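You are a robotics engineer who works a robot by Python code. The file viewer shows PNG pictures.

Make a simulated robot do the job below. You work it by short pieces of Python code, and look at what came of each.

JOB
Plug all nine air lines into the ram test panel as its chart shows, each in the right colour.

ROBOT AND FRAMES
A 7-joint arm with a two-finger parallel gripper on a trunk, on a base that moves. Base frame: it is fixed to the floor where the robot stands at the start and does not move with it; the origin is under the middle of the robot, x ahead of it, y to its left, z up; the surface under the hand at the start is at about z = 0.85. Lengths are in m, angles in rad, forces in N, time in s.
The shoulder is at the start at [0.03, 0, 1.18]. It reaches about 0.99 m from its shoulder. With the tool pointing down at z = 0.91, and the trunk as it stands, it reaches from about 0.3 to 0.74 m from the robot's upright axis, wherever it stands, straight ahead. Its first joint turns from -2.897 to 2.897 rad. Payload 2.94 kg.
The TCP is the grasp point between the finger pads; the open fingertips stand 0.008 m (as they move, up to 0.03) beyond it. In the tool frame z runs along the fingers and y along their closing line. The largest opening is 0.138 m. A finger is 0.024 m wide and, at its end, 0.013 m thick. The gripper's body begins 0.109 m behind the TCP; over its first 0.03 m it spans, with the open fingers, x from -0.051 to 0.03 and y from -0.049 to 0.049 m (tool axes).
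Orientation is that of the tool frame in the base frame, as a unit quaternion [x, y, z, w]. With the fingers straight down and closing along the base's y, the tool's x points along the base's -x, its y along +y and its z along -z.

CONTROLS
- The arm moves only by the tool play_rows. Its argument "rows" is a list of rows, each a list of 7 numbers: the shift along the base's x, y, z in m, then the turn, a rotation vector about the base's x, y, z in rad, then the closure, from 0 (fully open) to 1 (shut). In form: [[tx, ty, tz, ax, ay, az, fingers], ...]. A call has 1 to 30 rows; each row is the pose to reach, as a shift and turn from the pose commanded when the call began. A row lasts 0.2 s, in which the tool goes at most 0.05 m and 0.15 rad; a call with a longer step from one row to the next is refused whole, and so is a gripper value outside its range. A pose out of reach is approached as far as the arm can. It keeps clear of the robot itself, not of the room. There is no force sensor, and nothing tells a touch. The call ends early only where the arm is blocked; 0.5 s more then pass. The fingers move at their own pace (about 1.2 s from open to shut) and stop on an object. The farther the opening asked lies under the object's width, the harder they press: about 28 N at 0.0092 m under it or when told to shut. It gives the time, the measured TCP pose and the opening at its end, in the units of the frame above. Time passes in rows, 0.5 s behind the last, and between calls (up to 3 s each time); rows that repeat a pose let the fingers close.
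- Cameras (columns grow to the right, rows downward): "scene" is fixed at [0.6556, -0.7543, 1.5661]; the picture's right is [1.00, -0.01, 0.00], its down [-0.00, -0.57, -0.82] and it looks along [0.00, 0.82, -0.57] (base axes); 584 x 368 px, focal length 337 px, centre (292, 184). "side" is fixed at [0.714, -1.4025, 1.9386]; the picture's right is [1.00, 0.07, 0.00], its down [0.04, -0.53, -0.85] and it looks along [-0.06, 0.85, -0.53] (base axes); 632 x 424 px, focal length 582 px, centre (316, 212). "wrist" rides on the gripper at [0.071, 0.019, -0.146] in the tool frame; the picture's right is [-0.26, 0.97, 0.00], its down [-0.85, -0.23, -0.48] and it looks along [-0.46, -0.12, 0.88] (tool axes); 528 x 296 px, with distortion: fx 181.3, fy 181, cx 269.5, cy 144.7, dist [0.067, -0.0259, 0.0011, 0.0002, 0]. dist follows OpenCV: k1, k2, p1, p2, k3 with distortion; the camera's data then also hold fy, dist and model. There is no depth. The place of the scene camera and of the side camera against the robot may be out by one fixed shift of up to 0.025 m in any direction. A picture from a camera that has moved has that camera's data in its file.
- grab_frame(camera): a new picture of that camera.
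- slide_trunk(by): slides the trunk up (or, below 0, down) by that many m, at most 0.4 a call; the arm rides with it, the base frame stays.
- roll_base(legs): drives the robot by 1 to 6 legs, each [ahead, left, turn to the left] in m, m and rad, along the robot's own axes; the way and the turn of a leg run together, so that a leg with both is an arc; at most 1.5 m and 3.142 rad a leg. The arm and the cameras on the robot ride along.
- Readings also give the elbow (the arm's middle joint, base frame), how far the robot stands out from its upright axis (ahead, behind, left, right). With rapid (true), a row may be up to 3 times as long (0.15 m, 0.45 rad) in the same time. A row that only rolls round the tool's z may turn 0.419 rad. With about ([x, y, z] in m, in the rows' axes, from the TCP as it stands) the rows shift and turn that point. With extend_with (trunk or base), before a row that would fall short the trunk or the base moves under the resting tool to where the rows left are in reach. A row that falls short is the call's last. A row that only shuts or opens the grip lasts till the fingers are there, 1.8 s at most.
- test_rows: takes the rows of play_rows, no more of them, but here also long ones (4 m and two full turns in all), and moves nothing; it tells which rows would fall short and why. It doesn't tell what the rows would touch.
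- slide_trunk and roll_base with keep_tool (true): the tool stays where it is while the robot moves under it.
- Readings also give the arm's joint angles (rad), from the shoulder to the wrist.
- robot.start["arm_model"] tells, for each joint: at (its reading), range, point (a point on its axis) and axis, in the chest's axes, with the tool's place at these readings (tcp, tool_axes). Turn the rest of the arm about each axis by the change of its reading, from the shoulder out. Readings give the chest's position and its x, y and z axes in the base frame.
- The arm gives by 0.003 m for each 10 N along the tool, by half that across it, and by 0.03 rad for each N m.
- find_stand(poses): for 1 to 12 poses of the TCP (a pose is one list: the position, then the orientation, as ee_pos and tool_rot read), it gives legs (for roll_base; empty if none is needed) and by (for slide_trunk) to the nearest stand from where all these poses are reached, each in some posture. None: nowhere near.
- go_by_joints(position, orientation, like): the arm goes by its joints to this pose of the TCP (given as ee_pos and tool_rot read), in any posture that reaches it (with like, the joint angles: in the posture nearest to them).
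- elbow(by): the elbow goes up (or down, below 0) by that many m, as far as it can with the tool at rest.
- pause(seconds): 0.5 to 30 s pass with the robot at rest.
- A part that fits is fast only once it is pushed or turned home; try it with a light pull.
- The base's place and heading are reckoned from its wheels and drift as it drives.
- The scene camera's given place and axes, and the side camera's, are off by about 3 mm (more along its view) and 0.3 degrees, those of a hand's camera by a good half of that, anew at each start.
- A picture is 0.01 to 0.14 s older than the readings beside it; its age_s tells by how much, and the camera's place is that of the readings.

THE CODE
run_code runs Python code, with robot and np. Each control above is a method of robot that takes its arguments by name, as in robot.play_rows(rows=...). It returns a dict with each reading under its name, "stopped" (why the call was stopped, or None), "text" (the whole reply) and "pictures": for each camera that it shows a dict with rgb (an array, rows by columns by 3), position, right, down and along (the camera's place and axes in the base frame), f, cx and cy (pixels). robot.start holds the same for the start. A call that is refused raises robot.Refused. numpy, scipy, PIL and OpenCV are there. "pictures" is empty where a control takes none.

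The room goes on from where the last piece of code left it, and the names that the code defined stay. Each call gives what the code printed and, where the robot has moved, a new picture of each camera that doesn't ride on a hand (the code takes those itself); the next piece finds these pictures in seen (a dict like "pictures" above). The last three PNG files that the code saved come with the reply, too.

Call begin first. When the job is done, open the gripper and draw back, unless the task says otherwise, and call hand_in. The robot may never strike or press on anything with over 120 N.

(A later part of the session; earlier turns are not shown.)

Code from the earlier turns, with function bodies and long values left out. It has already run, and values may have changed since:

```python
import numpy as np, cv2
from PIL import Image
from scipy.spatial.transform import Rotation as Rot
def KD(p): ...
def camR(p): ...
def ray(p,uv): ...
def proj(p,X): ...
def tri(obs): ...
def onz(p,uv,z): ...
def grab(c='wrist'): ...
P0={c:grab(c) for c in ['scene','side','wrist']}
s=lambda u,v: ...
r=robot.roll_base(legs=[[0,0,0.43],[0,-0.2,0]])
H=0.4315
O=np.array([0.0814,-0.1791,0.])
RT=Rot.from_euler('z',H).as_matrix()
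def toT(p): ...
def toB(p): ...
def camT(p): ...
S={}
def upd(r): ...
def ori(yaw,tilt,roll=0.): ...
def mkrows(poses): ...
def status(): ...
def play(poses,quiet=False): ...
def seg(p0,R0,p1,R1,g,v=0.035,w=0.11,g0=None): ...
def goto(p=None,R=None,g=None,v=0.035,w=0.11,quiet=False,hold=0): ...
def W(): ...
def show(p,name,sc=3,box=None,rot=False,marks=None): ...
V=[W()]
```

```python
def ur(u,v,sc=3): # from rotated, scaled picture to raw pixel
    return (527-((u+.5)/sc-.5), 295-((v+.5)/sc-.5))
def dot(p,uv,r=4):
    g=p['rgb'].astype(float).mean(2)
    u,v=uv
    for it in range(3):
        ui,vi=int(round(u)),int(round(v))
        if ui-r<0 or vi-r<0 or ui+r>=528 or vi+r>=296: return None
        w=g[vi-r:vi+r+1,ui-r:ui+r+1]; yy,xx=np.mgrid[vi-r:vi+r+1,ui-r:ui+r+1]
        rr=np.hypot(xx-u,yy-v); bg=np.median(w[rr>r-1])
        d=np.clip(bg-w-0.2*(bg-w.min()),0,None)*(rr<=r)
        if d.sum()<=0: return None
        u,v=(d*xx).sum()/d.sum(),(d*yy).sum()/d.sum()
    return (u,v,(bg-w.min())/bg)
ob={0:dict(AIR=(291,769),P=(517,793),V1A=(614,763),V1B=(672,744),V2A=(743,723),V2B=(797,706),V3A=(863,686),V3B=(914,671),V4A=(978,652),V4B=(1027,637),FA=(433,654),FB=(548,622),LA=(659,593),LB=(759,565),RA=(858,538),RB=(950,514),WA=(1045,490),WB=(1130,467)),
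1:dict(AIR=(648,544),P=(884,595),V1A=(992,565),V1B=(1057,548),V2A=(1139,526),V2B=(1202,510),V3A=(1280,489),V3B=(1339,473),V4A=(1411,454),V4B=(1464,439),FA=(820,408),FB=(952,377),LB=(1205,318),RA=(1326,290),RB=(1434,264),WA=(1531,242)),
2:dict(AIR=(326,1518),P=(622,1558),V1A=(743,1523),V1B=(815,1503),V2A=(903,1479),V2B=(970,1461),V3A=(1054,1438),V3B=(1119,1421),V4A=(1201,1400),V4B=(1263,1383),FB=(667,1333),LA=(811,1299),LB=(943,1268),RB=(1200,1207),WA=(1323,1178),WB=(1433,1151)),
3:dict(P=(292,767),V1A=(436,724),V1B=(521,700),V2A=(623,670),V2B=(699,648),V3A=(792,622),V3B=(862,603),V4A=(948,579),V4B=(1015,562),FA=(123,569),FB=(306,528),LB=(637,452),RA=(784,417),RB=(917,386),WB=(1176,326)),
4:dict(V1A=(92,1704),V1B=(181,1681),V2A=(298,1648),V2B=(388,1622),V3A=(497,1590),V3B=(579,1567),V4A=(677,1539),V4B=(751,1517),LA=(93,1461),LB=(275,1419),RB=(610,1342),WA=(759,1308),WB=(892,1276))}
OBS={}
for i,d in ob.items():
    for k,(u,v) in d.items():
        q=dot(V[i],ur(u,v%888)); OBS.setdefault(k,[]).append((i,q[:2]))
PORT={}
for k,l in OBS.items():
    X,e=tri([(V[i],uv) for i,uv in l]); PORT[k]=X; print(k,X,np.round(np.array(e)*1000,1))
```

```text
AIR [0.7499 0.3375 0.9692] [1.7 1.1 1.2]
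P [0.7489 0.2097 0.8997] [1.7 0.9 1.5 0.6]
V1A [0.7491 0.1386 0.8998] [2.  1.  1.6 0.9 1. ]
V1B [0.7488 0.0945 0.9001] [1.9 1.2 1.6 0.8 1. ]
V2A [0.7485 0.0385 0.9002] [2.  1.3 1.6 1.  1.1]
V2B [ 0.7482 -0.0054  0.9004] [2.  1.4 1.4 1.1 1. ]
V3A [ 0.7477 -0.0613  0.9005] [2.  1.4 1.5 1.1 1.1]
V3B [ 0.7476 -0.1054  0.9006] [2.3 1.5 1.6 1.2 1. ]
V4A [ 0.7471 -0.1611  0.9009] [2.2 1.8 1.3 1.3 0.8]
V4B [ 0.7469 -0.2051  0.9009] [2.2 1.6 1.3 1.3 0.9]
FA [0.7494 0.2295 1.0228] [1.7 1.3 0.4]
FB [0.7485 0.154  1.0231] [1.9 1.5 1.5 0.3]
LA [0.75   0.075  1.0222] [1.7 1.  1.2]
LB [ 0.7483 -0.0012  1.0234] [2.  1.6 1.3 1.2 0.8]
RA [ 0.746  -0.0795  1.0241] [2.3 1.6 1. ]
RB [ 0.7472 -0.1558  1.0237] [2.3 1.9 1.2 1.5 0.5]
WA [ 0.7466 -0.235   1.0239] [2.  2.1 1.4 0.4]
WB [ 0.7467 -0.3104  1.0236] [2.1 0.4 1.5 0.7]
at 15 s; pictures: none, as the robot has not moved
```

```python
def Ws(t=0.6):
    upd(robot.pause(seconds=t)); r=robot.grab_frame(camera='wrist'); upd(r)
    p=camT(r['pictures']['wrist']); p['tp']=S['p'].copy(); p['tR']=S['R'].copy(); p['w']=S['w']; p['q']=S['q'].copy(); return p
r=robot.grab_frame(camera='wrist'); print(r.keys())
C=[]
for p,R in [([0.67,-0.22,0.99],ori(0,35)),([0.66,-0.10,0.95],ori(15,40)),([0.66,-0.05,1.0],ori(-15,45,-15)),([0.67,0.02,0.96],ori(0,35)),([0.66,0.10,1.0],ori(15,45,15)),([0.66,0.17,0.95],ori(-15,40)),([0.66,0.27,0.99],ori(0,35))]:
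    goto(p,R); C.append(Ws()); print('   ',status())
Image.fromarray(np.vstack([np.hstack([show(C[i],None,sc=2,rot=True) for i in (j,j+1)]) for j in (0,2,4)])).save('w1.png')
for c in C[:3]:
    print((c['position']-c['tp'])@c['tR'], (c['tR'].T@camR(c)).T.ravel())
```

```text
dict_keys(['stopped', 'text', 'taken', 'pictures'])
t=16.7 p=[ 0.6715 -0.2209  0.9885] err_mm=[ 1.5 -0.9 -1.5] roterr=[ 0.001 -0.003 -0.002] w=0.1379 q=[ 0.41  0.7  -0.02  1.65 -2.27 -0.33  1.95]
    t=17.3 p=[ 0.6713 -0.2207  0.9884] err_mm=[ 1.3 -0.7 -1.6] roterr=[-0.    -0.002 -0.003] w=0.1379 q=[ 0.41  0.7  -0.02  1.65 -2.27 -0.33  1.95]
t=18.5 p=[ 0.6606 -0.1016  0.9496] err_mm=[ 0.6 -1.6 -0.4] roterr=[-0.001 -0.004 -0.005] w=0.1379 q=[ 0.77  0.81  0.6   1.85 -2.14 -0.01  1.43]
    t=19.1 p=[ 0.6607 -0.1017  0.9495] err_mm=[ 0.7 -1.7 -0.5] roterr=[ 0.005 -0.005 -0.004] w=0.1379 q=[ 0.77  0.81  0.6   1.85 -2.14 -0.02  1.43]
t=20.7 p=[ 0.661  -0.0519  1.0016] err_mm=[ 1.  -1.9  1.6] roterr=[ 0.002  0.002 -0.003] w=0.1379 q=[ 0.48  0.75  0.74  1.93 -1.91  0.83  1.73]
    t=21.3 p=[ 0.6611 -0.0516  1.0013] err_mm=[ 1.1 -1.6  1.3] roterr=[ 0.001  0.002 -0.001] w=0.1379 q=[ 0.48  0.75  0.74  1.93 -1.92  0.83  1.73]
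t=22.5 p=[0.6714 0.0204 0.9616] err_mm=[1.4 0.4 1.6] roterr=[-0.002  0.002 -0.003] w=0.1379 q=[ 0.57  0.85  0.82  1.84 -1.68  0.5   1.37]
    t=23.1 p=[0.6712 0.02   0.9618] err_mm=[1.2 0.  1.8] roterr=[-0.002  0.002 -0.003] w=0.1379 q=[ 0.57  0.85  0.82  1.84 -1.68  0.5   1.37]
t=24.3 p=[0.6613 0.0996 1.0013] err_mm=[ 1.3 -0.4  1.3] roterr=[-0.     0.002 -0.   ] w=0.1379 q=[ 0.77  0.92  1.03  1.94 -2.04  0.24  1.57]
    t=24.9 p=[0.6599 0.0993 1.0009] err_mm=[-0.1 -0.7  0.9] roterr=[-0.001  0.003 -0.003] w=0.1379 q=[ 0.77  0.92  1.03  1.94 -2.04  0.24  1.57]
t=26.5 p=[0.66   0.1677 0.9518] err_mm=[ 0.  -2.3  1.8] roterr=[ 0.002 -0.003 -0.002] w=0.1379 q=[ 0.25  1.05  0.98  1.74 -1.88  1.05  1.9 ]
    t=27.1 p=[0.6602 0.168  0.9518] err_mm=[ 0.2 -2.   1.8] roterr=[ 0.002 -0.004  0.002] w=0.1379 q=[ 0.25  1.05  0.98  1.74 -1.89  1.05  1.9 ]
t=28.3 p=[0.6601 0.2684 0.9923] err_mm=[ 0.1 -1.6  2.3] roterr=[ 0.    -0.007 -0.002] w=0.1379 q=[ 0.16  1.05  1.08  1.6  -1.69  0.99  1.52]
    t=28.9 p=[0.6602 0.268  0.9922] err_mm=[ 0.2 -2.   2.2] roterr=[ 0.002 -0.007 -0.001] w=0.1379 q=[ 0.16  1.04  1.08  1.6  -1.69  0.99  1.53]
[ 0.0716  0.0201 -0.1463] [-0.2632  0.9647  0.0001 -0.8481 -0.2312 -0.4766 -0.4598 -0.1255  0.8791]
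[ 0.072   0.0188 -0.146 ] [-0.2617  0.9651  0.0019 -0.8492 -0.2293 -0.4756 -0.4586 -0.126   0.8797]
[ 0.0706  0.0196 -0.1461] [-0.2627  0.9649  0.0013 -0.849  -0.2305 -0.4754 -0.4583 -0.126   0.8797]
at 29 s; pictures: scene, side
```

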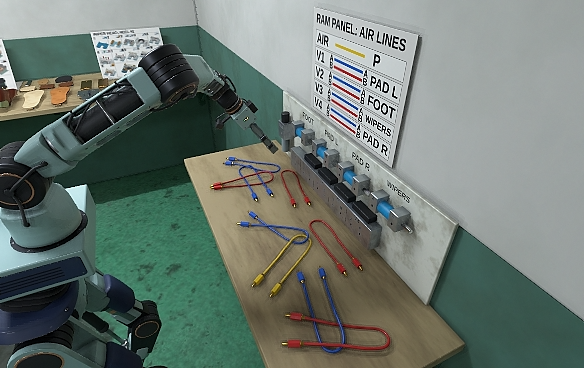

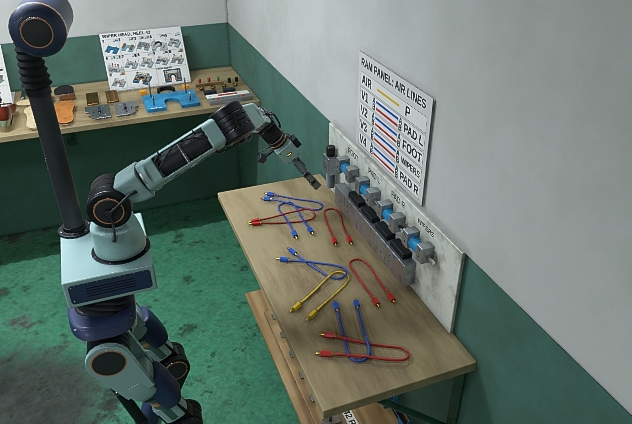

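```python
from scipy.optimize import least_squares
def fitdot(p,uv,rad):
    # fit a blurred dark ellipse on a plane background; returns u,v,contrast,rms,size
    g=p['rgb'].astype(float).mean(2); r=int(np.ceil(rad*1.3+2))
    ui,vi=int(round(uv[0])),int(round(uv[1]))
    if ui-r<0 or vi-r<0 or ui+r>=528 or vi+r>=296: return None
    w=g[vi-r:vi+r+1,ui-r:ui+r+1]; yy,xx=np.mgrid[-r:r+1,-r:r+1]; m=np.hypot(xx,yy)<=r+.3
    x,y,z=xx[m],yy[m],w[m]
    def f(a):
        dx,dy=x-a[0],y-a[1]; rr=np.sqrt((dx*(1+a[7])+dy*a[8])**2+(dy*(1-a[7])+dx*a[8])**2+1e-9)
        return np.r_[(a[2]+a[3]*x+a[4]*y)*(1-a[5]/(1+np.exp(np.clip((rr-a[6])/0.5,-30,30))))-z,a[7]*20,a[8]*20]
    so=least_squares(f,[uv[0]-ui,uv[1]-vi,np.percentile(z,75),0,0,0.8,rad,0,0],loss='soft_l1',f_scale=5,max_nfev=40)
    a=so.x; return (ui+a[0],vi+a[1],a[5],np.sqrt(np.mean(so.fun**2))/a[2],a[6],a[2])
def detect(p,names=None,srch=4,PM=None):
    PM=PM or PORT; out={}; g=cv2.GaussianBlur(p['rgb'].astype(np.float32).mean(2),(0,0),1.0); dog=g/(cv2.GaussianBlur(g,(0,0),4)+1)
    for k in (names or PM):
        X=PM[k]; zc=(X-p['position'])@p['along']
        if zc<0.05: continue
        u,v=proj(p,X)[0]
        if not(8<u<520 and 8<v<288): continue
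        ui,vi=int(round(u)),int(round(v)); w=dog[vi-srch:vi+srch+1,ui-srch:ui+srch+1]
        j,i=np.unravel_index(w.argmin(),w.shape); rad=0.003*181/zc
        q=fitdot(p,(ui-srch+i,vi-srch+j),rad)
        if q is None: continue
        if q[2]>0.55 and q[3]<0.055 and 0.55*rad<q[4]<1.5*rad and q[5]>45 and np.hypot(q[0]-u,q[1]-v)<srch+1.5: out[k]=(q[0],q[1],q[4]*zc/181)
    return out
DET=[detect(c) for c in C]
for d in DET: print(len(d),{k:round(v[2]*2000,1) for k,v in d.items()})
names=list(PORT)
def adj(p,dt,dr):
    R=camR(p); q=dict(p); q['position']=p['position']+R@dt; R2=R@Rot.from_rotvec(dr).as_matrix(); q['right'],q['down'],q['along']=R2.T; return q
allv=[(c,d,1.0) for c,d in zip(C,DET)]+[(v,detect(v),2.0) for v in V]
def BA(allv):
    n=len(names)
    def f(a):
        X=a[:3*n].reshape(n,3); he=a[3*n:3*n+6]; res=[he[:3]/0.002,he[3:]/0.004]
        for j,(c,d,sg) in enumerate(allv):
            e=a[3*n+6+6*j:3*n+12+6*j]; q=adj(c,he[:3]+e[:3],he[3:]+e[3:]); ks=list(d)
            res.append(((proj(q,X[[names.index(k) for k in ks]])-np.array([d[k][:2] for k in ks]))/0.12).ravel())
            res+= [e[:3]/(0.0005*sg),e[3:]/(0.002*sg)]
        return np.concatenate(res)
    a0=np.r_[np.array([PORT[k] for k in names]).ravel(),np.zeros(6+6*len(allv))]
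    so=least_squares(f,a0,loss='soft_l1',f_scale=2,x_scale=0.001)
    return so
so=BA(allv); n=len(names); a=so.x
print('rms',np.sqrt(np.mean(so.fun**2)),'he',a[3*n:3*n+6]*1000)
cov=np.linalg.inv(so.jac.T@so.jac); sd=np.sqrt(np.diag(cov)); print('sd he',sd[3*n:3*n+6]*1000)
for i,k in enumerate(names): print(k,a[3*i:3*i+3],sd[3*i:3*i+3]*1000)
print((a[3*n+6:].reshape(-1,6)*1000).round(1))
```

```text
11 {'V1B': np.float64(4.8), 'V2A': np.float64(5.4), 'V2B': np.float64(5.3), 'V3A': np.float64(5.3), 'V3B': np.float64(5.1), 'V4A': np.float64(4.7), 'V4B': np.float64(4.7), 'LB': np.float64(6.5), 'RB': np.float64(6.3), 'WA': np.float64(5.7), 'WB': np.float64(5.5)}
10 {'P': np.float64(4.8), 'V1A': np.float64(4.9), 'V2B': np.float64(5.1), 'V3A': np.float64(5.2), 'V3B': np.float64(5.0), 'V4A': np.float64(5.2), 'FA': np.float64(5.6), 'FB': np.float64(6.6), 'LB': np.float64(6.8), 'WB': np.float64(7.3)}
11 {'V1A': np.float64(6.8), 'V1B': np.float64(6.5), 'V2A': np.float64(5.9), 'V2B': np.float64(5.6), 'V3A': np.float64(4.9), 'V3B': np.float64(4.5), 'V4A': np.float64(4.3), 'V4B': np.float64(3.7), 'LB': np.float64(6.2), 'RA': np.float64(5.3), 'RB': np.float64(5.0)}
12 {'P': np.float64(5.6), 'V1A': np.float64(3.9), 'V1B': np.float64(5.2), 'V2A': np.float64(5.2), 'V2B': np.float64(4.9), 'V3A': np.float64(5.0), 'V4A': np.float64(4.5), 'V4B': np.float64(4.8), 'FA': np.float64(6.6), 'LA': np.float64(6.7), 'WA': np.float64(5.8), 'WB': np.float64(5.0)}
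12 {'AIR': np.float64(4.6), 'P': np.float64(4.6), 'V1A': np.float64(4.9), 'V1B': np.float64(4.9), 'V2A': np.float64(5.2), 'V2B': np.float64(5.6), 'V3A': np.float64(6.0), 'V3B': np.float64(6.1), 'V4A': np.float64(5.9), 'FB': np.float64(5.4), 'LA': np.float64(5.6), 'LB': np.float64(6.3)}
6 {'AIR': np.float64(7.4), 'P': np.float64(5.8), 'V1A': np.float64(5.2), 'V1B': np.float64(4.8), 'V2A': np.float64(4.7), 'WA': np.float64(4.3)}
14 {'AIR': np.float64(5.6), 'P': np.float64(4.9), 'V1A': np.float64(4.6), 'V1B': np.float64(4.6), 'V2A': np.float64(4.6), 'V2B': np.float64(4.4), 'V3A': np.float64(3.4), 'V3B': np.float64(3.7), 'V4A': np.float64(3.6), 'FA': np.float64(5.5), 'FB': np.float64(5.5), 'LB': np.float64(5.3), 'RA': np.float64(4.7), 'RB': np.float64(3.5)}
rms 0.5052619860680904 he [ 2.8987  0.3242  1.4876 -1.0419  5.2208  1.5916]
sd he [0.9272 1.3469 0.9357 2.2407 1.4977 1.4623]
AIR [0.7499 0.3411 0.9719] [1.2501 0.9666 1.4347]
P [0.7499 0.2142 0.9018] [1.1759 0.9247 1.4017]
V1A [0.7499 0.1434 0.9017] [1.1522 0.9061 1.3868]
V1B [0.7499 0.0994 0.9017] [1.1478 0.8999 1.3825]
V2A [0.7499 0.0434 0.9017] [1.1471 0.896  1.3774]
V2B [ 0.7499 -0.0005  0.9016] [1.1511 0.8962 1.3761]
V3A [ 0.7498 -0.0563  0.9016] [1.1607 0.9002 1.3792]
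V3B [ 0.7498 -0.1003  0.9016] [1.1723 0.9073 1.3852]
V4A [ 0.7496 -0.1562  0.9016] [1.1929 0.9229 1.3952]
V4B [ 0.7496 -0.2001  0.9016] [1.2285 0.9441 1.4113]
FA [0.7499 0.2342 1.0248] [1.1599 0.9069 1.3786]
FB [0.7499 0.1583 1.0247] [1.1313 0.8887 1.3638]
LA [0.7496 0.0793 1.0246] [1.1429 0.8789 1.3552]
LB [0.7496 0.0035 1.0246] [1.1156 0.8763 1.3503]
RA [ 0.7496 -0.0753  1.0244] [1.1499 0.8934 1.3585]
RB [ 0.7495 -0.1512  1.0244] [1.1692 0.8975 1.3668]
WA [ 0.7494 -0.23    1.0244] [1.2284 0.9353 1.3835]
WB [ 0.7494 -0.3059  1.0243] [1.2925 1.0159 1.4067]
[[-0.4  0.2  0.2  0.8  0.5  0.4]
 [ 0.9  0.3  0.  -0.7  0.5  1.3]
 [ 0.1 -0.3  0.2  0.5  1.3 -0.7]
 [-0.4  0.  -0.3 -0.8  1.4 -0. ]
 [-0.1  0.   0.3 -1.1  0.2 -0.8]
 [ 0.1 -0.4  0.8  1.2 -0.5  0.2]
 [-0.2 -0.  -0.5 -0.8 -1.7 -0.2]
 [ 1.   1.  -0.1  0.4  0.7 -0.5]
 [ 0.4 -0.2 -0.   1.5 -2.2  1.8]
 [-0.5  0.7 -0.6 -0.1 -1.2 -0.7]
 [-0.7 -0.5 -1.2 -0.2  0.4  0.6]
 [ 0.8 -0.7 -0.8  1.  -0.5 -0.5]]
at 29 s; pictures: none, as the robot has not moved
```

```python
for i,k in enumerate(names): PORT[k]=a[3*i:3*i+3].copy()
HE=a[3*n:3*n+6].copy()
CT=np.mean([(c['position']-c['tp'])@c['tR'] for c in C],0); CR=Rot.from_matrix([c['tR'].T@camR(c) for c in C]).mean().as_matrix()
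CT=CT+CR@HE[:3]; CR=CR@Rot.from_rotvec(HE[3:]).as_matrix(); print(CT,CR.T)
def Ws(t=0.6):
    if t: upd(robot.pause(seconds=t))
    p=camT(robot.grab_frame(camera='wrist')['pictures']['wrist']); p=adj(p,HE[:3],HE[3:])
    p['tp']=S['p'].copy(); p['tR']=S['R'].copy(); p['w']=S['w']; p['q']=S['q'].copy(); return p
def toolcam(p):
    q=dict(p); q['position']=CT.copy(); q['right'],q['down'],q['along']=CR.T; return q
goto([0.56,0.30,1.02],ori(0,0))
TV=[Ws()]
GV=[]
for g in [0.5,0.75,0.88,1.0]:
    goto(g=g); GV.append(Ws()); print(g,S['w'])
side=camT(grab('side')); sc_=camT(grab('scene'))
ims=[]
for c in GV:
    w=c['w']; pts=[[x,y*w/2,z] for x in (-.012,.012) for y in (-1,1) for z in (0,0.01,0.02,0.03)]
    ims.append(show(c,None,sc=5,box=(190,80,350,220),marks=proj(toolcam(c),pts)))
Image.fromarray(np.vstack([np.hstack(ims[:2]),np.hstack(ims[2:])])).save('w1.png')
```

```text
[ 0.0691  0.0218 -0.1447] [[-0.2615  0.9652 -0.0047]
 [-0.848  -0.232  -0.4765]
 [-0.461  -0.1206  0.8792]]
t=30.6 p=[0.5576 0.3001 1.0221] err_mm=[-2.4  0.1  2.1] roterr=[ 0.004 -0.001  0.004] w=0.1379 q=[ 0.08  1.15  1.28  1.24 -1.07  1.45  1.07]
t=32.2 p=[0.5578 0.3001 1.0221] err_mm=[-2.2  0.1  2.1] roterr=[ 0.003 -0.003  0.004] w=0.0689 q=[ 0.08  1.15  1.28  1.24 -1.07  1.45  1.07]
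0.5 0.0689
t=33.6 p=[0.5578 0.3001 1.0221] err_mm=[-2.2  0.1  2.1] roterr=[ 0.003 -0.003  0.004] w=0.0344 q=[ 0.08  1.15  1.28  1.24 -1.07  1.45  1.07]
0.75 0.0344
t=35.0 p=[0.5578 0.3001 1.0221] err_mm=[-2.2  0.1  2.1] roterr=[ 0.003 -0.003  0.004] w=0.0164 q=[ 0.08  1.15  1.28  1.24 -1.07  1.45  1.07]
0.88 0.0164
t=36.2 p=[0.5578 0.3001 1.0221] err_mm=[-2.2  0.1  2.1] roterr=[ 0.003 -0.003  0.004] w=0.0001 q=[ 0.08  1.15  1.28  1.24 -1.07  1.45  1.07]
1.0 0.0001
at 37 s; pictures: scene, side, w1.png
```

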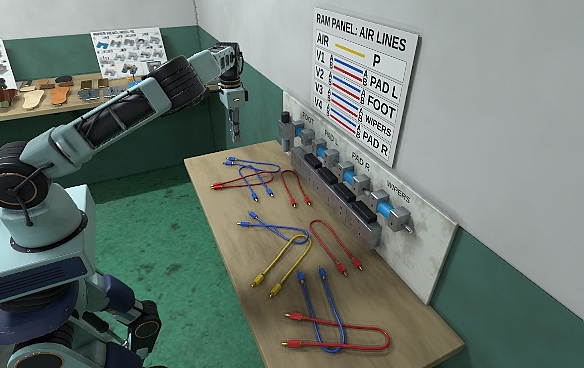

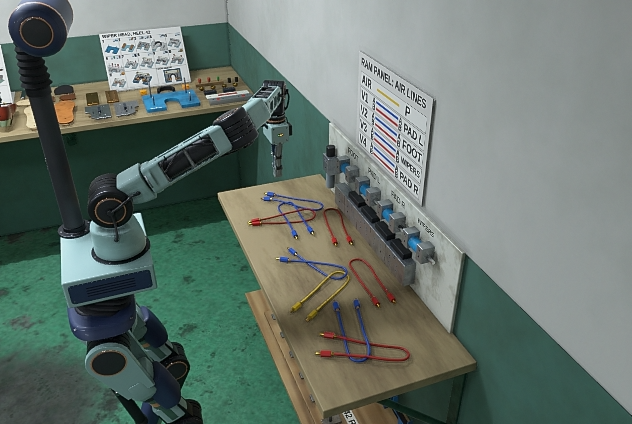

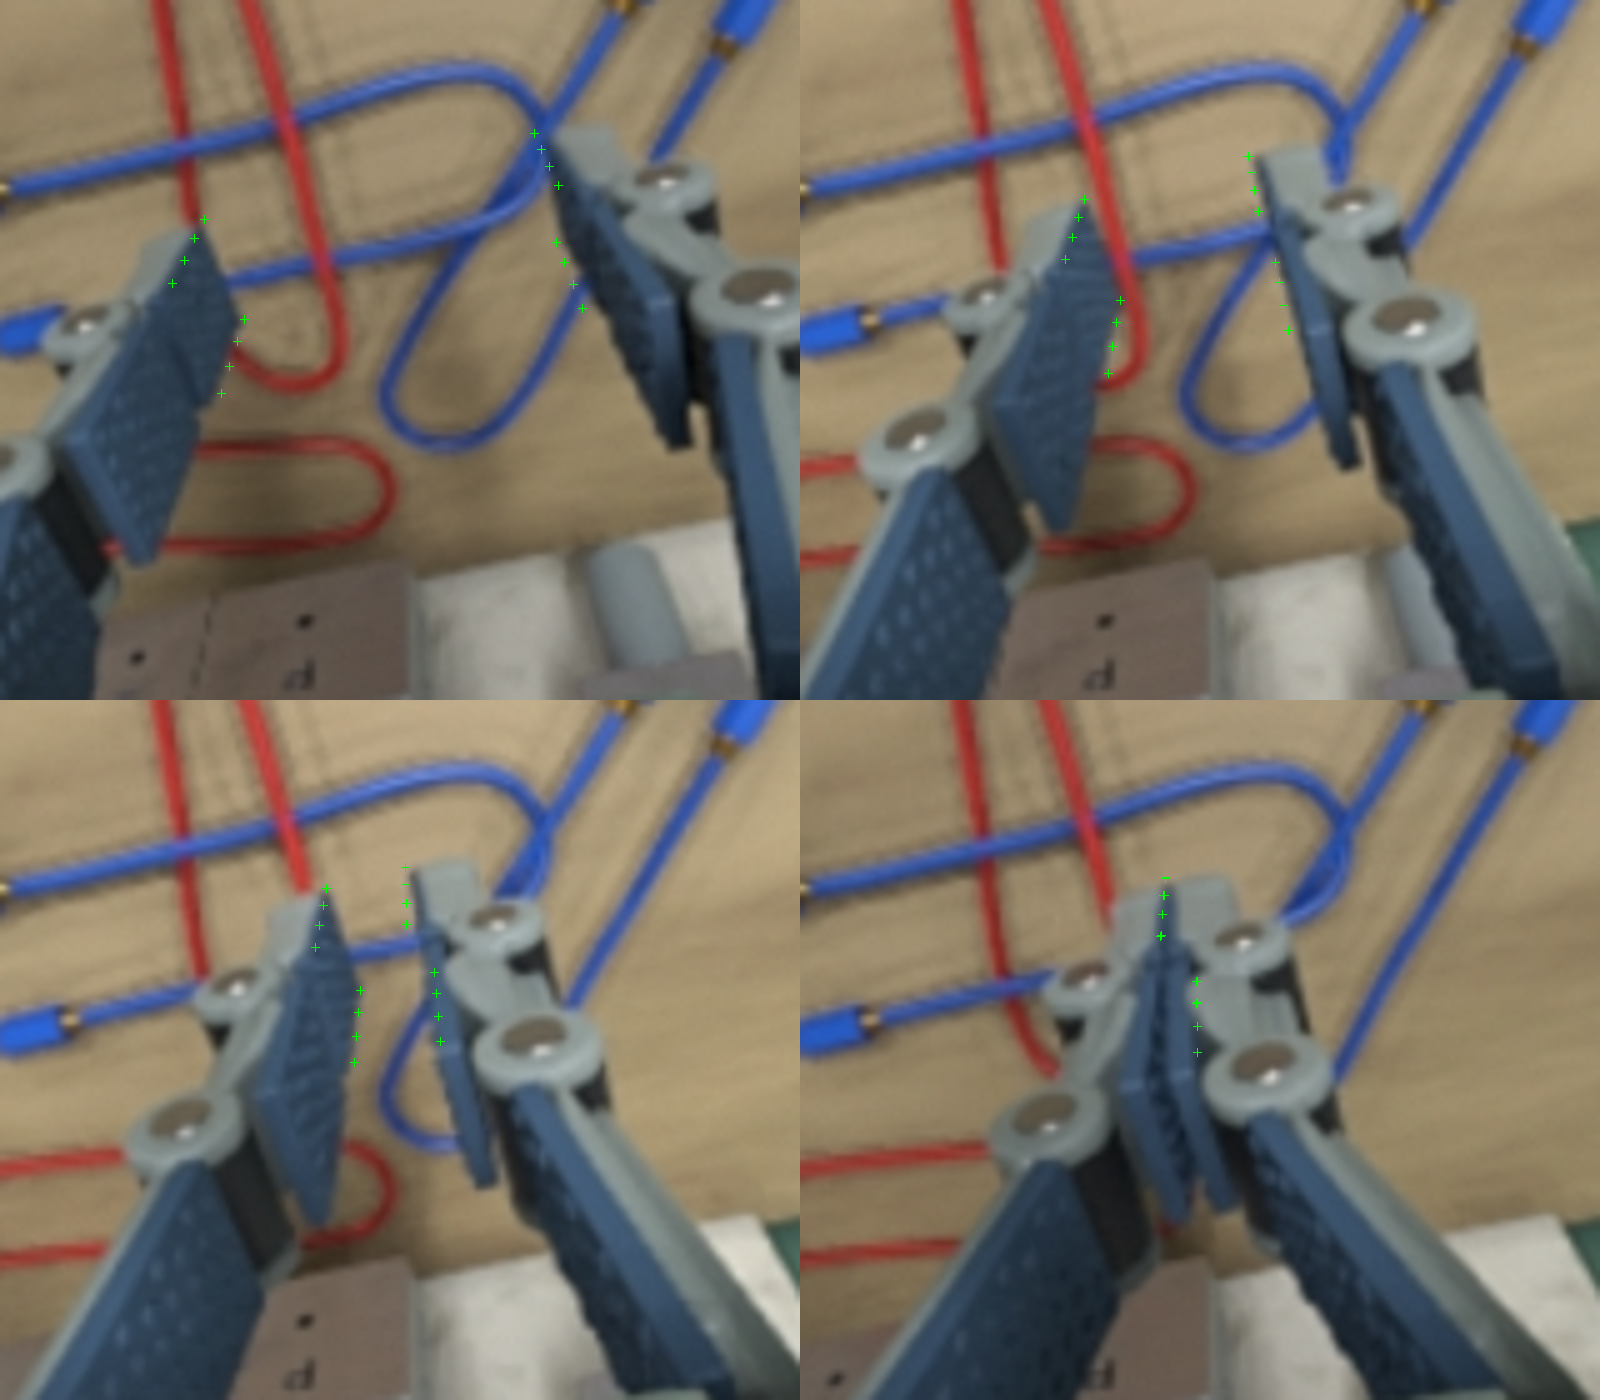

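```python
goto(g=0)
TV=[]
for y in [0.33,0.16,0.0,-0.17,-0.34]:
    goto([0.56,y,0.99],ori(0,0)); TV.append(Ws())
def ortho(p,z=0.858,x0=0.38,x1=0.80,y0=-0.55,y1=0.55,res=0.0007):
    xs=np.arange(x1,x0,-res); ys=np.arange(y1,y0,-res); X,Y=np.meshgrid(xs,ys,indexing='ij')
    Pc=(np.stack([X,Y,np.full_like(X,z)],-1)-p['position'])@camR(p)
    K,D=KD(p); zc=np.maximum(Pc[...,2],1e-3); x=Pc[...,0]/zc; y=Pc[...,1]/zc; r2=np.minimum(x*x+y*y,3.2); k=1+D[0]*r2+D[1]*r2*r2
    u=K[0,0]*(x*k+2*D[2]*x*y+D[3]*(r2+2*x*x))+K[0,2]; v=K[1,1]*(y*k+D[2]*(r2+2*y*y)+2*D[3]*x*y)+K[1,2]
    return cv2.remap(p['rgb'],u.astype(np.float32),v.astype(np.float32),cv2.INTER_CUBIC)
def grid(a,x1,y1,res,step=0.05):
    a=a.copy(); h,w=a.shape[:2]
    for x in np.arange(np.floor(x1/step+1e-6)*step,x1-h*res,-step):
        v=int(round((x1-x)/res)); cv2.putText(a,f'{x:.2f}',(0,v-2),0,0.4,(255,255,255),1)
        for y in np.arange(np.floor(y1/step+1e-6)*step,y1-w*res,-step):
            cv2.drawMarker(a,(int(round((y1-y)/res)),v),(255,255,255),cv2.MARKER_CROSS,7,1)
    for y in np.arange(np.floor(y1/step+1e-6)*step,y1-w*res,-step):
        cv2.putText(a,f'{y:.2f}',(int(round((y1-y)/res))-15,12),0,0.4,(255,255,255),1)
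    return a
ims=np.stack([ortho(p) for p in TV]); ys=np.arange(0.55,-0.55,-0.0007)
idx=np.argmin(np.abs(ys[None]-np.array([p['position'][1]-0.02 for p in TV])[:,None]),0)
mos=np.stack([ims[idx[j],:,j] for j in range(len(ys))],1)
Image.fromarray(grid(mos,0.80,0.55,0.0007)).save('w1.png')
Image.fromarray(np.vstack([show(TV[0],None,rot=True),show(TV[2],None,rot=True)])).save('w2.png')
```

```text
t=38.4 p=[0.5578 0.3001 1.0221] err_mm=[-2.2  0.1  2.1] roterr=[ 0.003 -0.003  0.004] w=0.1377 q=[ 0.08  1.15  1.28  1.24 -1.07  1.45  1.07]
t=39.3 p=[0.5586 0.3306 0.9899] err_mm=[-1.4  0.6 -0.1] roterr=[-0.001 -0.004  0.002] w=0.1377 q=[-0.01  1.2   1.23  1.18 -1.09  1.42  1.08]
t=41.3 p=[0.5574 0.16   0.9884] err_mm=[-2.6  0.  -1.6] roterr=[ 0.001 -0.004  0.002] w=0.1377 q=[ 0.44  1.12  1.3   1.55 -1.11  1.34  0.98]
t=43.3 p=[ 0.5585 -0.002   0.9912] err_mm=[-1.5 -2.   1.2] roterr=[ 0.003 -0.003  0.004] w=0.1377 q=[ 0.8   1.11  1.33  1.65 -1.11  1.32  0.73]
t=45.3 p=[ 0.5608 -0.1707  0.9898] err_mm=[ 0.8 -0.7 -0.2] roterr=[ 0.005 -0.003  0.002] w=0.1377 q=[ 1.04  1.15  1.32  1.52 -1.12  1.36  0.37]
t=47.3 p=[ 0.558  -0.3414  0.9897] err_mm=[-2.  -1.4 -0.3] roterr=[ 0.005 -0.003  0.002] w=0.1377 q=[ 1.12  1.23  1.27  1.15 -1.13  1.45 -0.05]
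at 48 s; pictures: scene, side, w1.png, w2.png
```

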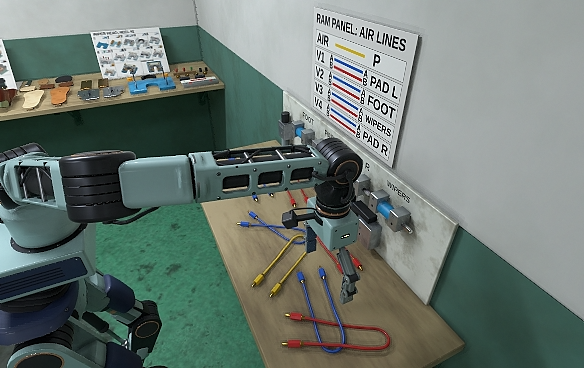

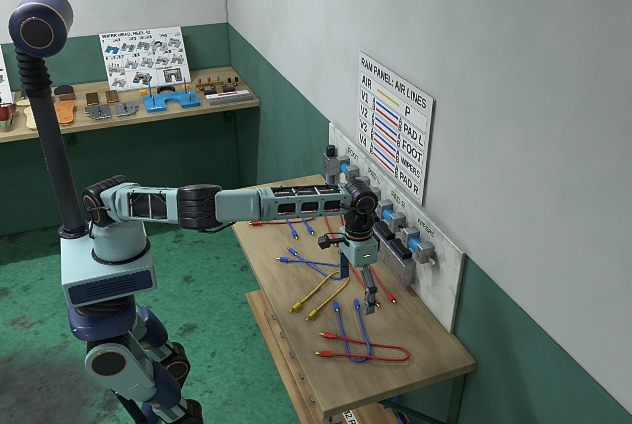

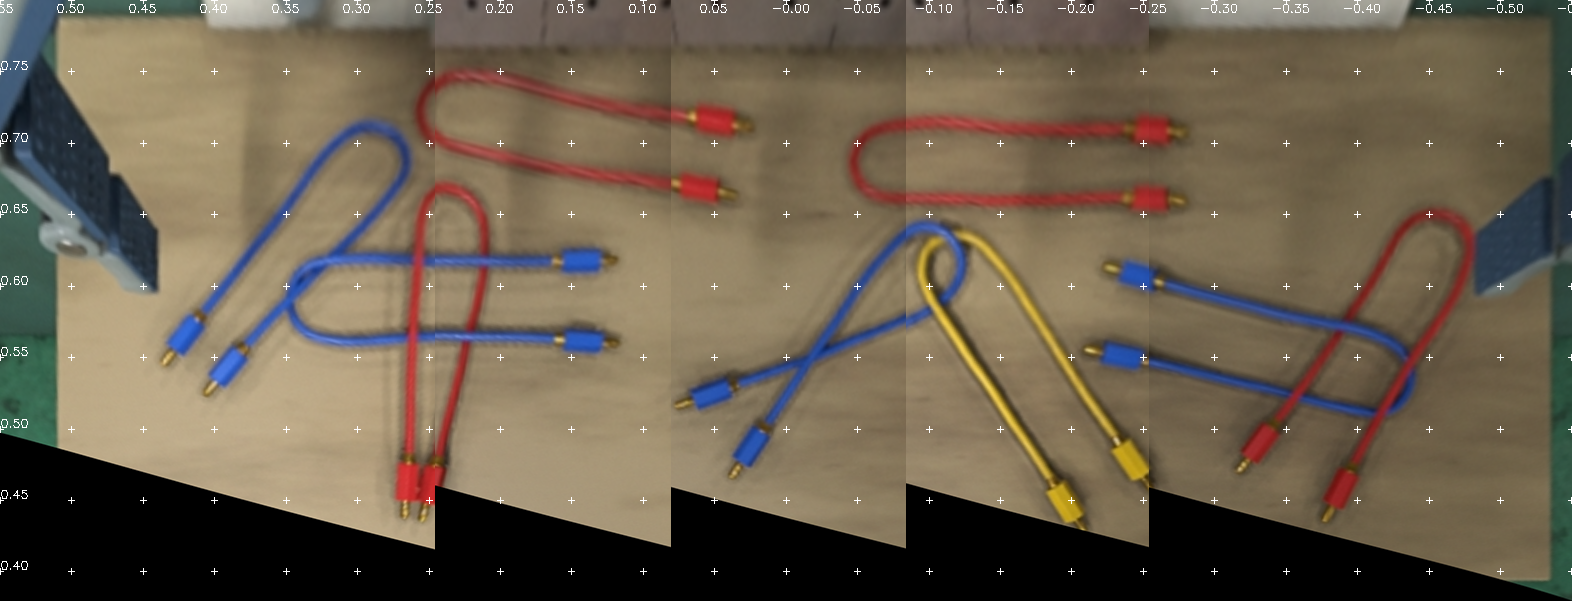

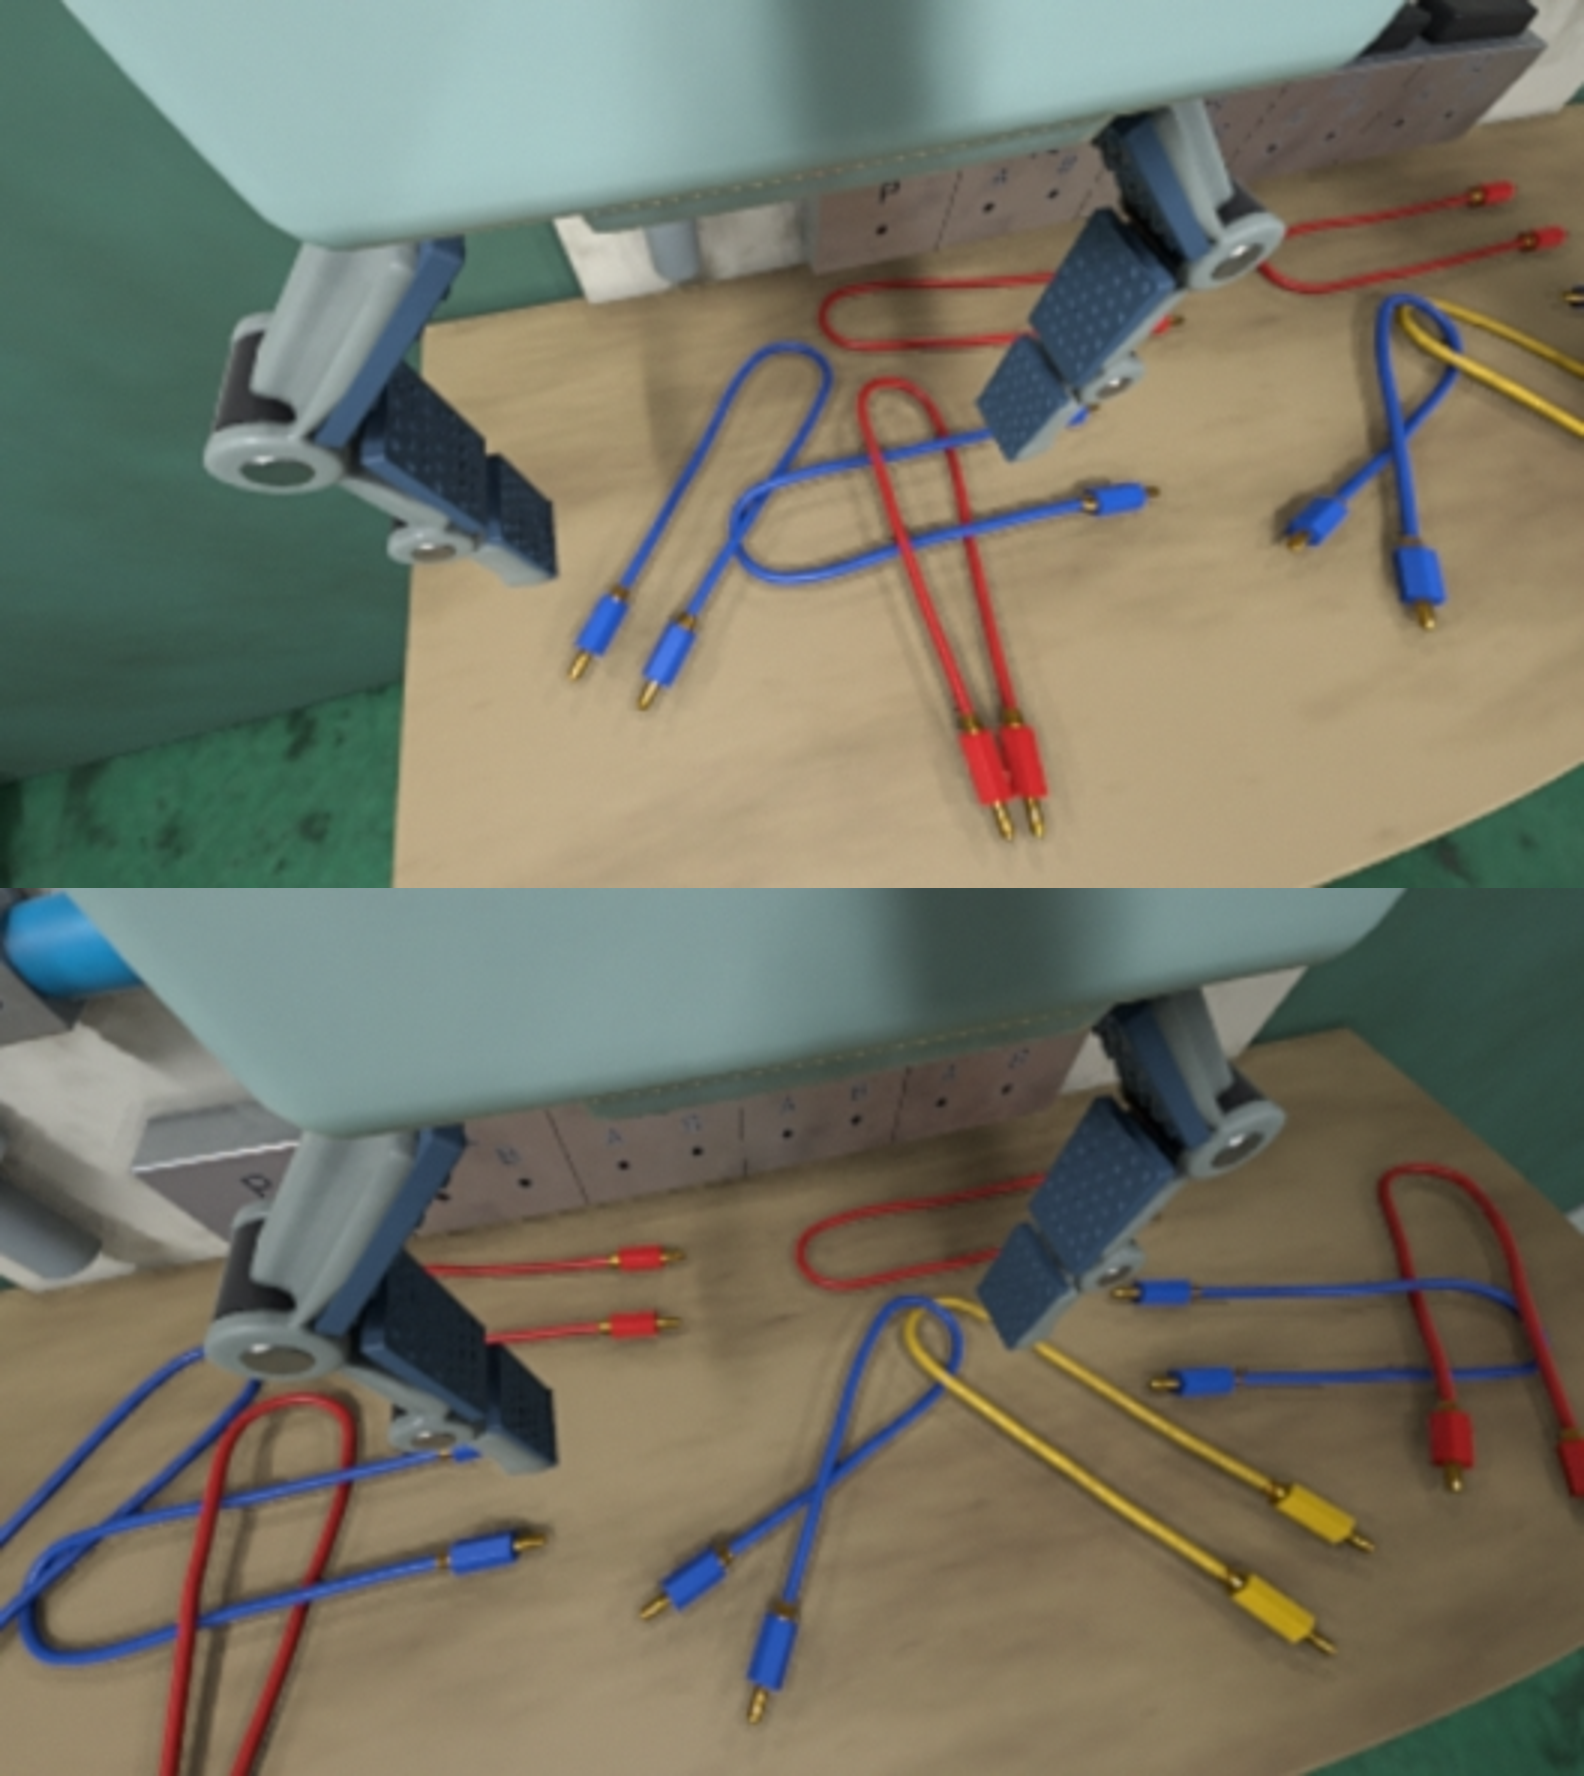

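```python
AM=robot.start['arm_model']; Q0=np.array(AM['at']); QR=np.array(AM['range']); AP=np.array(AM['point']); AX=np.array(AM['axis']); AX/=np.linalg.norm(AX,axis=1)[:,None]
TCP0=np.array(AM['tcp']); TA0=Rot.from_matrix(np.array(AM['tool_axes']).T).as_matrix()
def rodr(k,t):
    K=np.array([[0,-k[2],k[1]],[k[2],0,-k[0]],[-k[1],k[0],0]]); return np.eye(3)+np.sin(t)*K+(1-np.cos(t))*K@K
def chest(): return toT(S['r']['chest position'])
def fk(q,ch=None):
    R=np.eye(3); t=(chest() if ch is None else ch).copy(); pts=[];axs=[]
    for i in range(7):
        pts.append(R@AP[i]+t); axs.append(R@AX[i])
        Ri=rodr(AX[i],q[i]-Q0[i]); t=R@(AP[i]-Ri@AP[i])+t; R=R@Ri
    return R@TCP0+t,R@TA0,np.array(pts),np.array(axs)
print(fk(S['q'])[:2],S['p'],S['r']['chest position'])
def ik(p,R,q0,ch=None,it=80,mg=0.05):
    q=np.array(q0,float).copy()
    for _ in range(it):
        x,Rx,pts,axs=fk(q,ch); e=np.r_[p-x,0.3*Rot.from_matrix(R@Rx.T).as_rotvec()]
        if np.linalg.norm(e)<2e-4: return q,True
        J=np.vstack([np.cross(axs,x-pts).T,0.3*axs.T])
        dq=J.T@np.linalg.solve(J@J.T+1e-4*np.eye(6),e)
        lim=((q<=QR[:,0]+mg+1e-6)&(dq<0))|((q>=QR[:,1]-mg-1e-6)&(dq>0))
        if lim.any():
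            J[:,lim]=0; dq=J.T@np.linalg.solve(J@J.T+1e-4*np.eye(6),e)
        q=np.clip(q+dq*min(1,0.3/(np.abs(dq).max()+1e-9)),QR[:,0]+mg,QR[:,1]-mg)
    return q,False
for (x,y,yaw) in [(0.565,0.42,143),(0.463,0.265,180),(0.487,0.025,149),(0.478,-0.242,-148),(0.49,-0.332,148),(0.668,0.06,-100),(0.66,-0.256,-90),(0.55,0,180)]:
    R=ori(yaw,22); p=np.array([x,y,0.857])-R@np.array([0,0,0.027]); th=np.arctan2(y,x)
    out=[]
    for q7 in (-2.5,0,2.5):
        q,ok=ik(p,R,[-th,0.8,0,1.3,0,1.2,q7]); out.append((ok,np.round(q,2)))
    print((x,y,yaw),[o[1] for o in out if o[0]])
```

```text
(array([ 0.5588, -0.3415,  0.9894]), array([[-1.    , -0.0019,  0.0032],
       [-0.0019,  1.    ,  0.0004],
       [-0.0032,  0.0004, -1.    ]])) [ 0.558  -0.3414  0.9898] [0.0833, -0.18, 1.1778]
(0.565, 0.42, 143) []
(0.463, 0.265, 180) [array([-0.4 ,  1.01,  0.1 ,  1.3 ,  0.09,  1.19, -2.73]), array([-0.09,  1.11,  0.64,  1.3 , -0.4 ,  1.23, -2.42]), array([-1.07,  1.46, -1.3 ,  1.3 ,  1.32,  1.72,  2.95])]
(0.487, 0.025, 149) [array([ 0.12,  0.89,  0.09,  1.55,  0.12,  1.05, -2.73]), array([ 0.49,  1.  ,  0.64,  1.55, -0.38,  1.09, -2.36]), array([-0.57,  1.2 , -1.01,  1.55,  1.05,  1.44,  2.95])]
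(0.478, -0.242, -148) [array([-0.07,  1.03, -0.61,  1.47,  0.26,  1.01,  2.07]), array([ 0.28,  0.93, -0.07,  1.47, -0.28,  1.02,  2.44])]
(0.49, -0.332, 148) [array([ 0.86,  1.31,  0.65,  0.82, -0.61,  1.55, -2.95]), array([ 0.38,  1.3 , -0.61,  0.82,  0.54,  1.53,  2.87]), array([ 0.47,  1.26, -0.37,  0.82,  0.31,  1.49,  2.95])]
(0.668, 0.06, -100) [array([-0.46,  1.29, -0.55,  0.81,  0.19,  1.26,  1.92]), array([-0.26,  1.24, -0.01,  0.81, -0.35,  1.28,  2.13])]
(0.66, -0.256, -90) [array([-0.25,  1.39, -1.11,  1.07, -2.3 , -1.03, -2.15]), array([-0.01,  1.16, -0.47,  1.07,  0.07,  0.88,  1.35]), array([ 0.25,  1.11,  0.05,  1.07, -0.53,  0.94,  1.66])]
(0.55, 0, 180) [array([ 0.2 ,  1.1 ,  0.37,  1.16, -0.33,  1.33, -2.95]), array([-0.33,  1.17, -0.65,  1.16,  0.57,  1.39,  2.83]), array([-0.21,  1.11, -0.38,  1.16,  0.33,  1.33,  2.95])]
at 48 s; pictures: none, as the robot has not moved
```

```python
goto([0.58,-0.30,0.98],ori(0,20))
goto([0.665,-0.29,0.90],ori(0,40)); A1=Ws()
goto([0.665,-0.23,0.92],ori(0,30)); A2=Ws()
goto([0.60,-0.28,0.95],ori(-30,25))
goto([0.61,-0.31,0.905],ori(-80,35)); A3=Ws()
def crop(p,X,hw=40,hh=28,sc=10,marks=None):
    u,v=proj(p,X)[0]; u=int(round(u));v=int(round(v)); box=(u-hw,v-hh,u+hw,v+hh)
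    return show(p,None,sc=sc,box=box,rot=True,marks=marks)
Image.fromarray(np.vstack([np.hstack([crop(p,X) for X in ([0.66,-0.256,0.857],[0.608,-0.245,0.857])]) for p in (A1,A2,A3)])).save('w1.png')
```

```text
t=49.0 p=[ 0.5802 -0.3004  0.981 ] err_mm=[ 0.2 -0.4  1. ] roterr=[-0.002  0.002 -0.002] w=0.1377 q=[ 1.34  1.23  1.36  1.58 -1.3   1.03  0.2 ]
t=50.4 p=[ 0.6637 -0.2912  0.9   ] err_mm=[-1.3 -1.2 -0. ] roterr=[ 0.002 -0.    -0.002] w=0.1377 q=[ 1.29  1.42  1.22  1.58 -1.7   0.55  0.43]
t=51.8 p=[ 0.6657 -0.2314  0.919 ] err_mm=[ 0.7 -1.4 -1. ] roterr=[ 0.003 -0.003 -0.002] w=0.1377 q=[ 1.16  1.34  1.25  1.57 -1.56  0.78  0.47]
t=53.8 p=[ 0.6004 -0.2815  0.9508] err_mm=[ 0.4 -1.5  0.8] roterr=[-0.    -0.002 -0.002] w=0.1377 q=[ 1.22  1.17  1.22  1.7  -1.6   0.95  1.07]
t=56.1 p=[ 0.6102 -0.3097  0.9056] err_mm=[0.2 0.3 0.6] roterr=[-0.001  0.001 -0.007] w=0.1377 q=[ 0.86  1.25  1.    1.44 -1.75  1.29  2.02]
at 57 s; pictures: scene, side, w1.png
```

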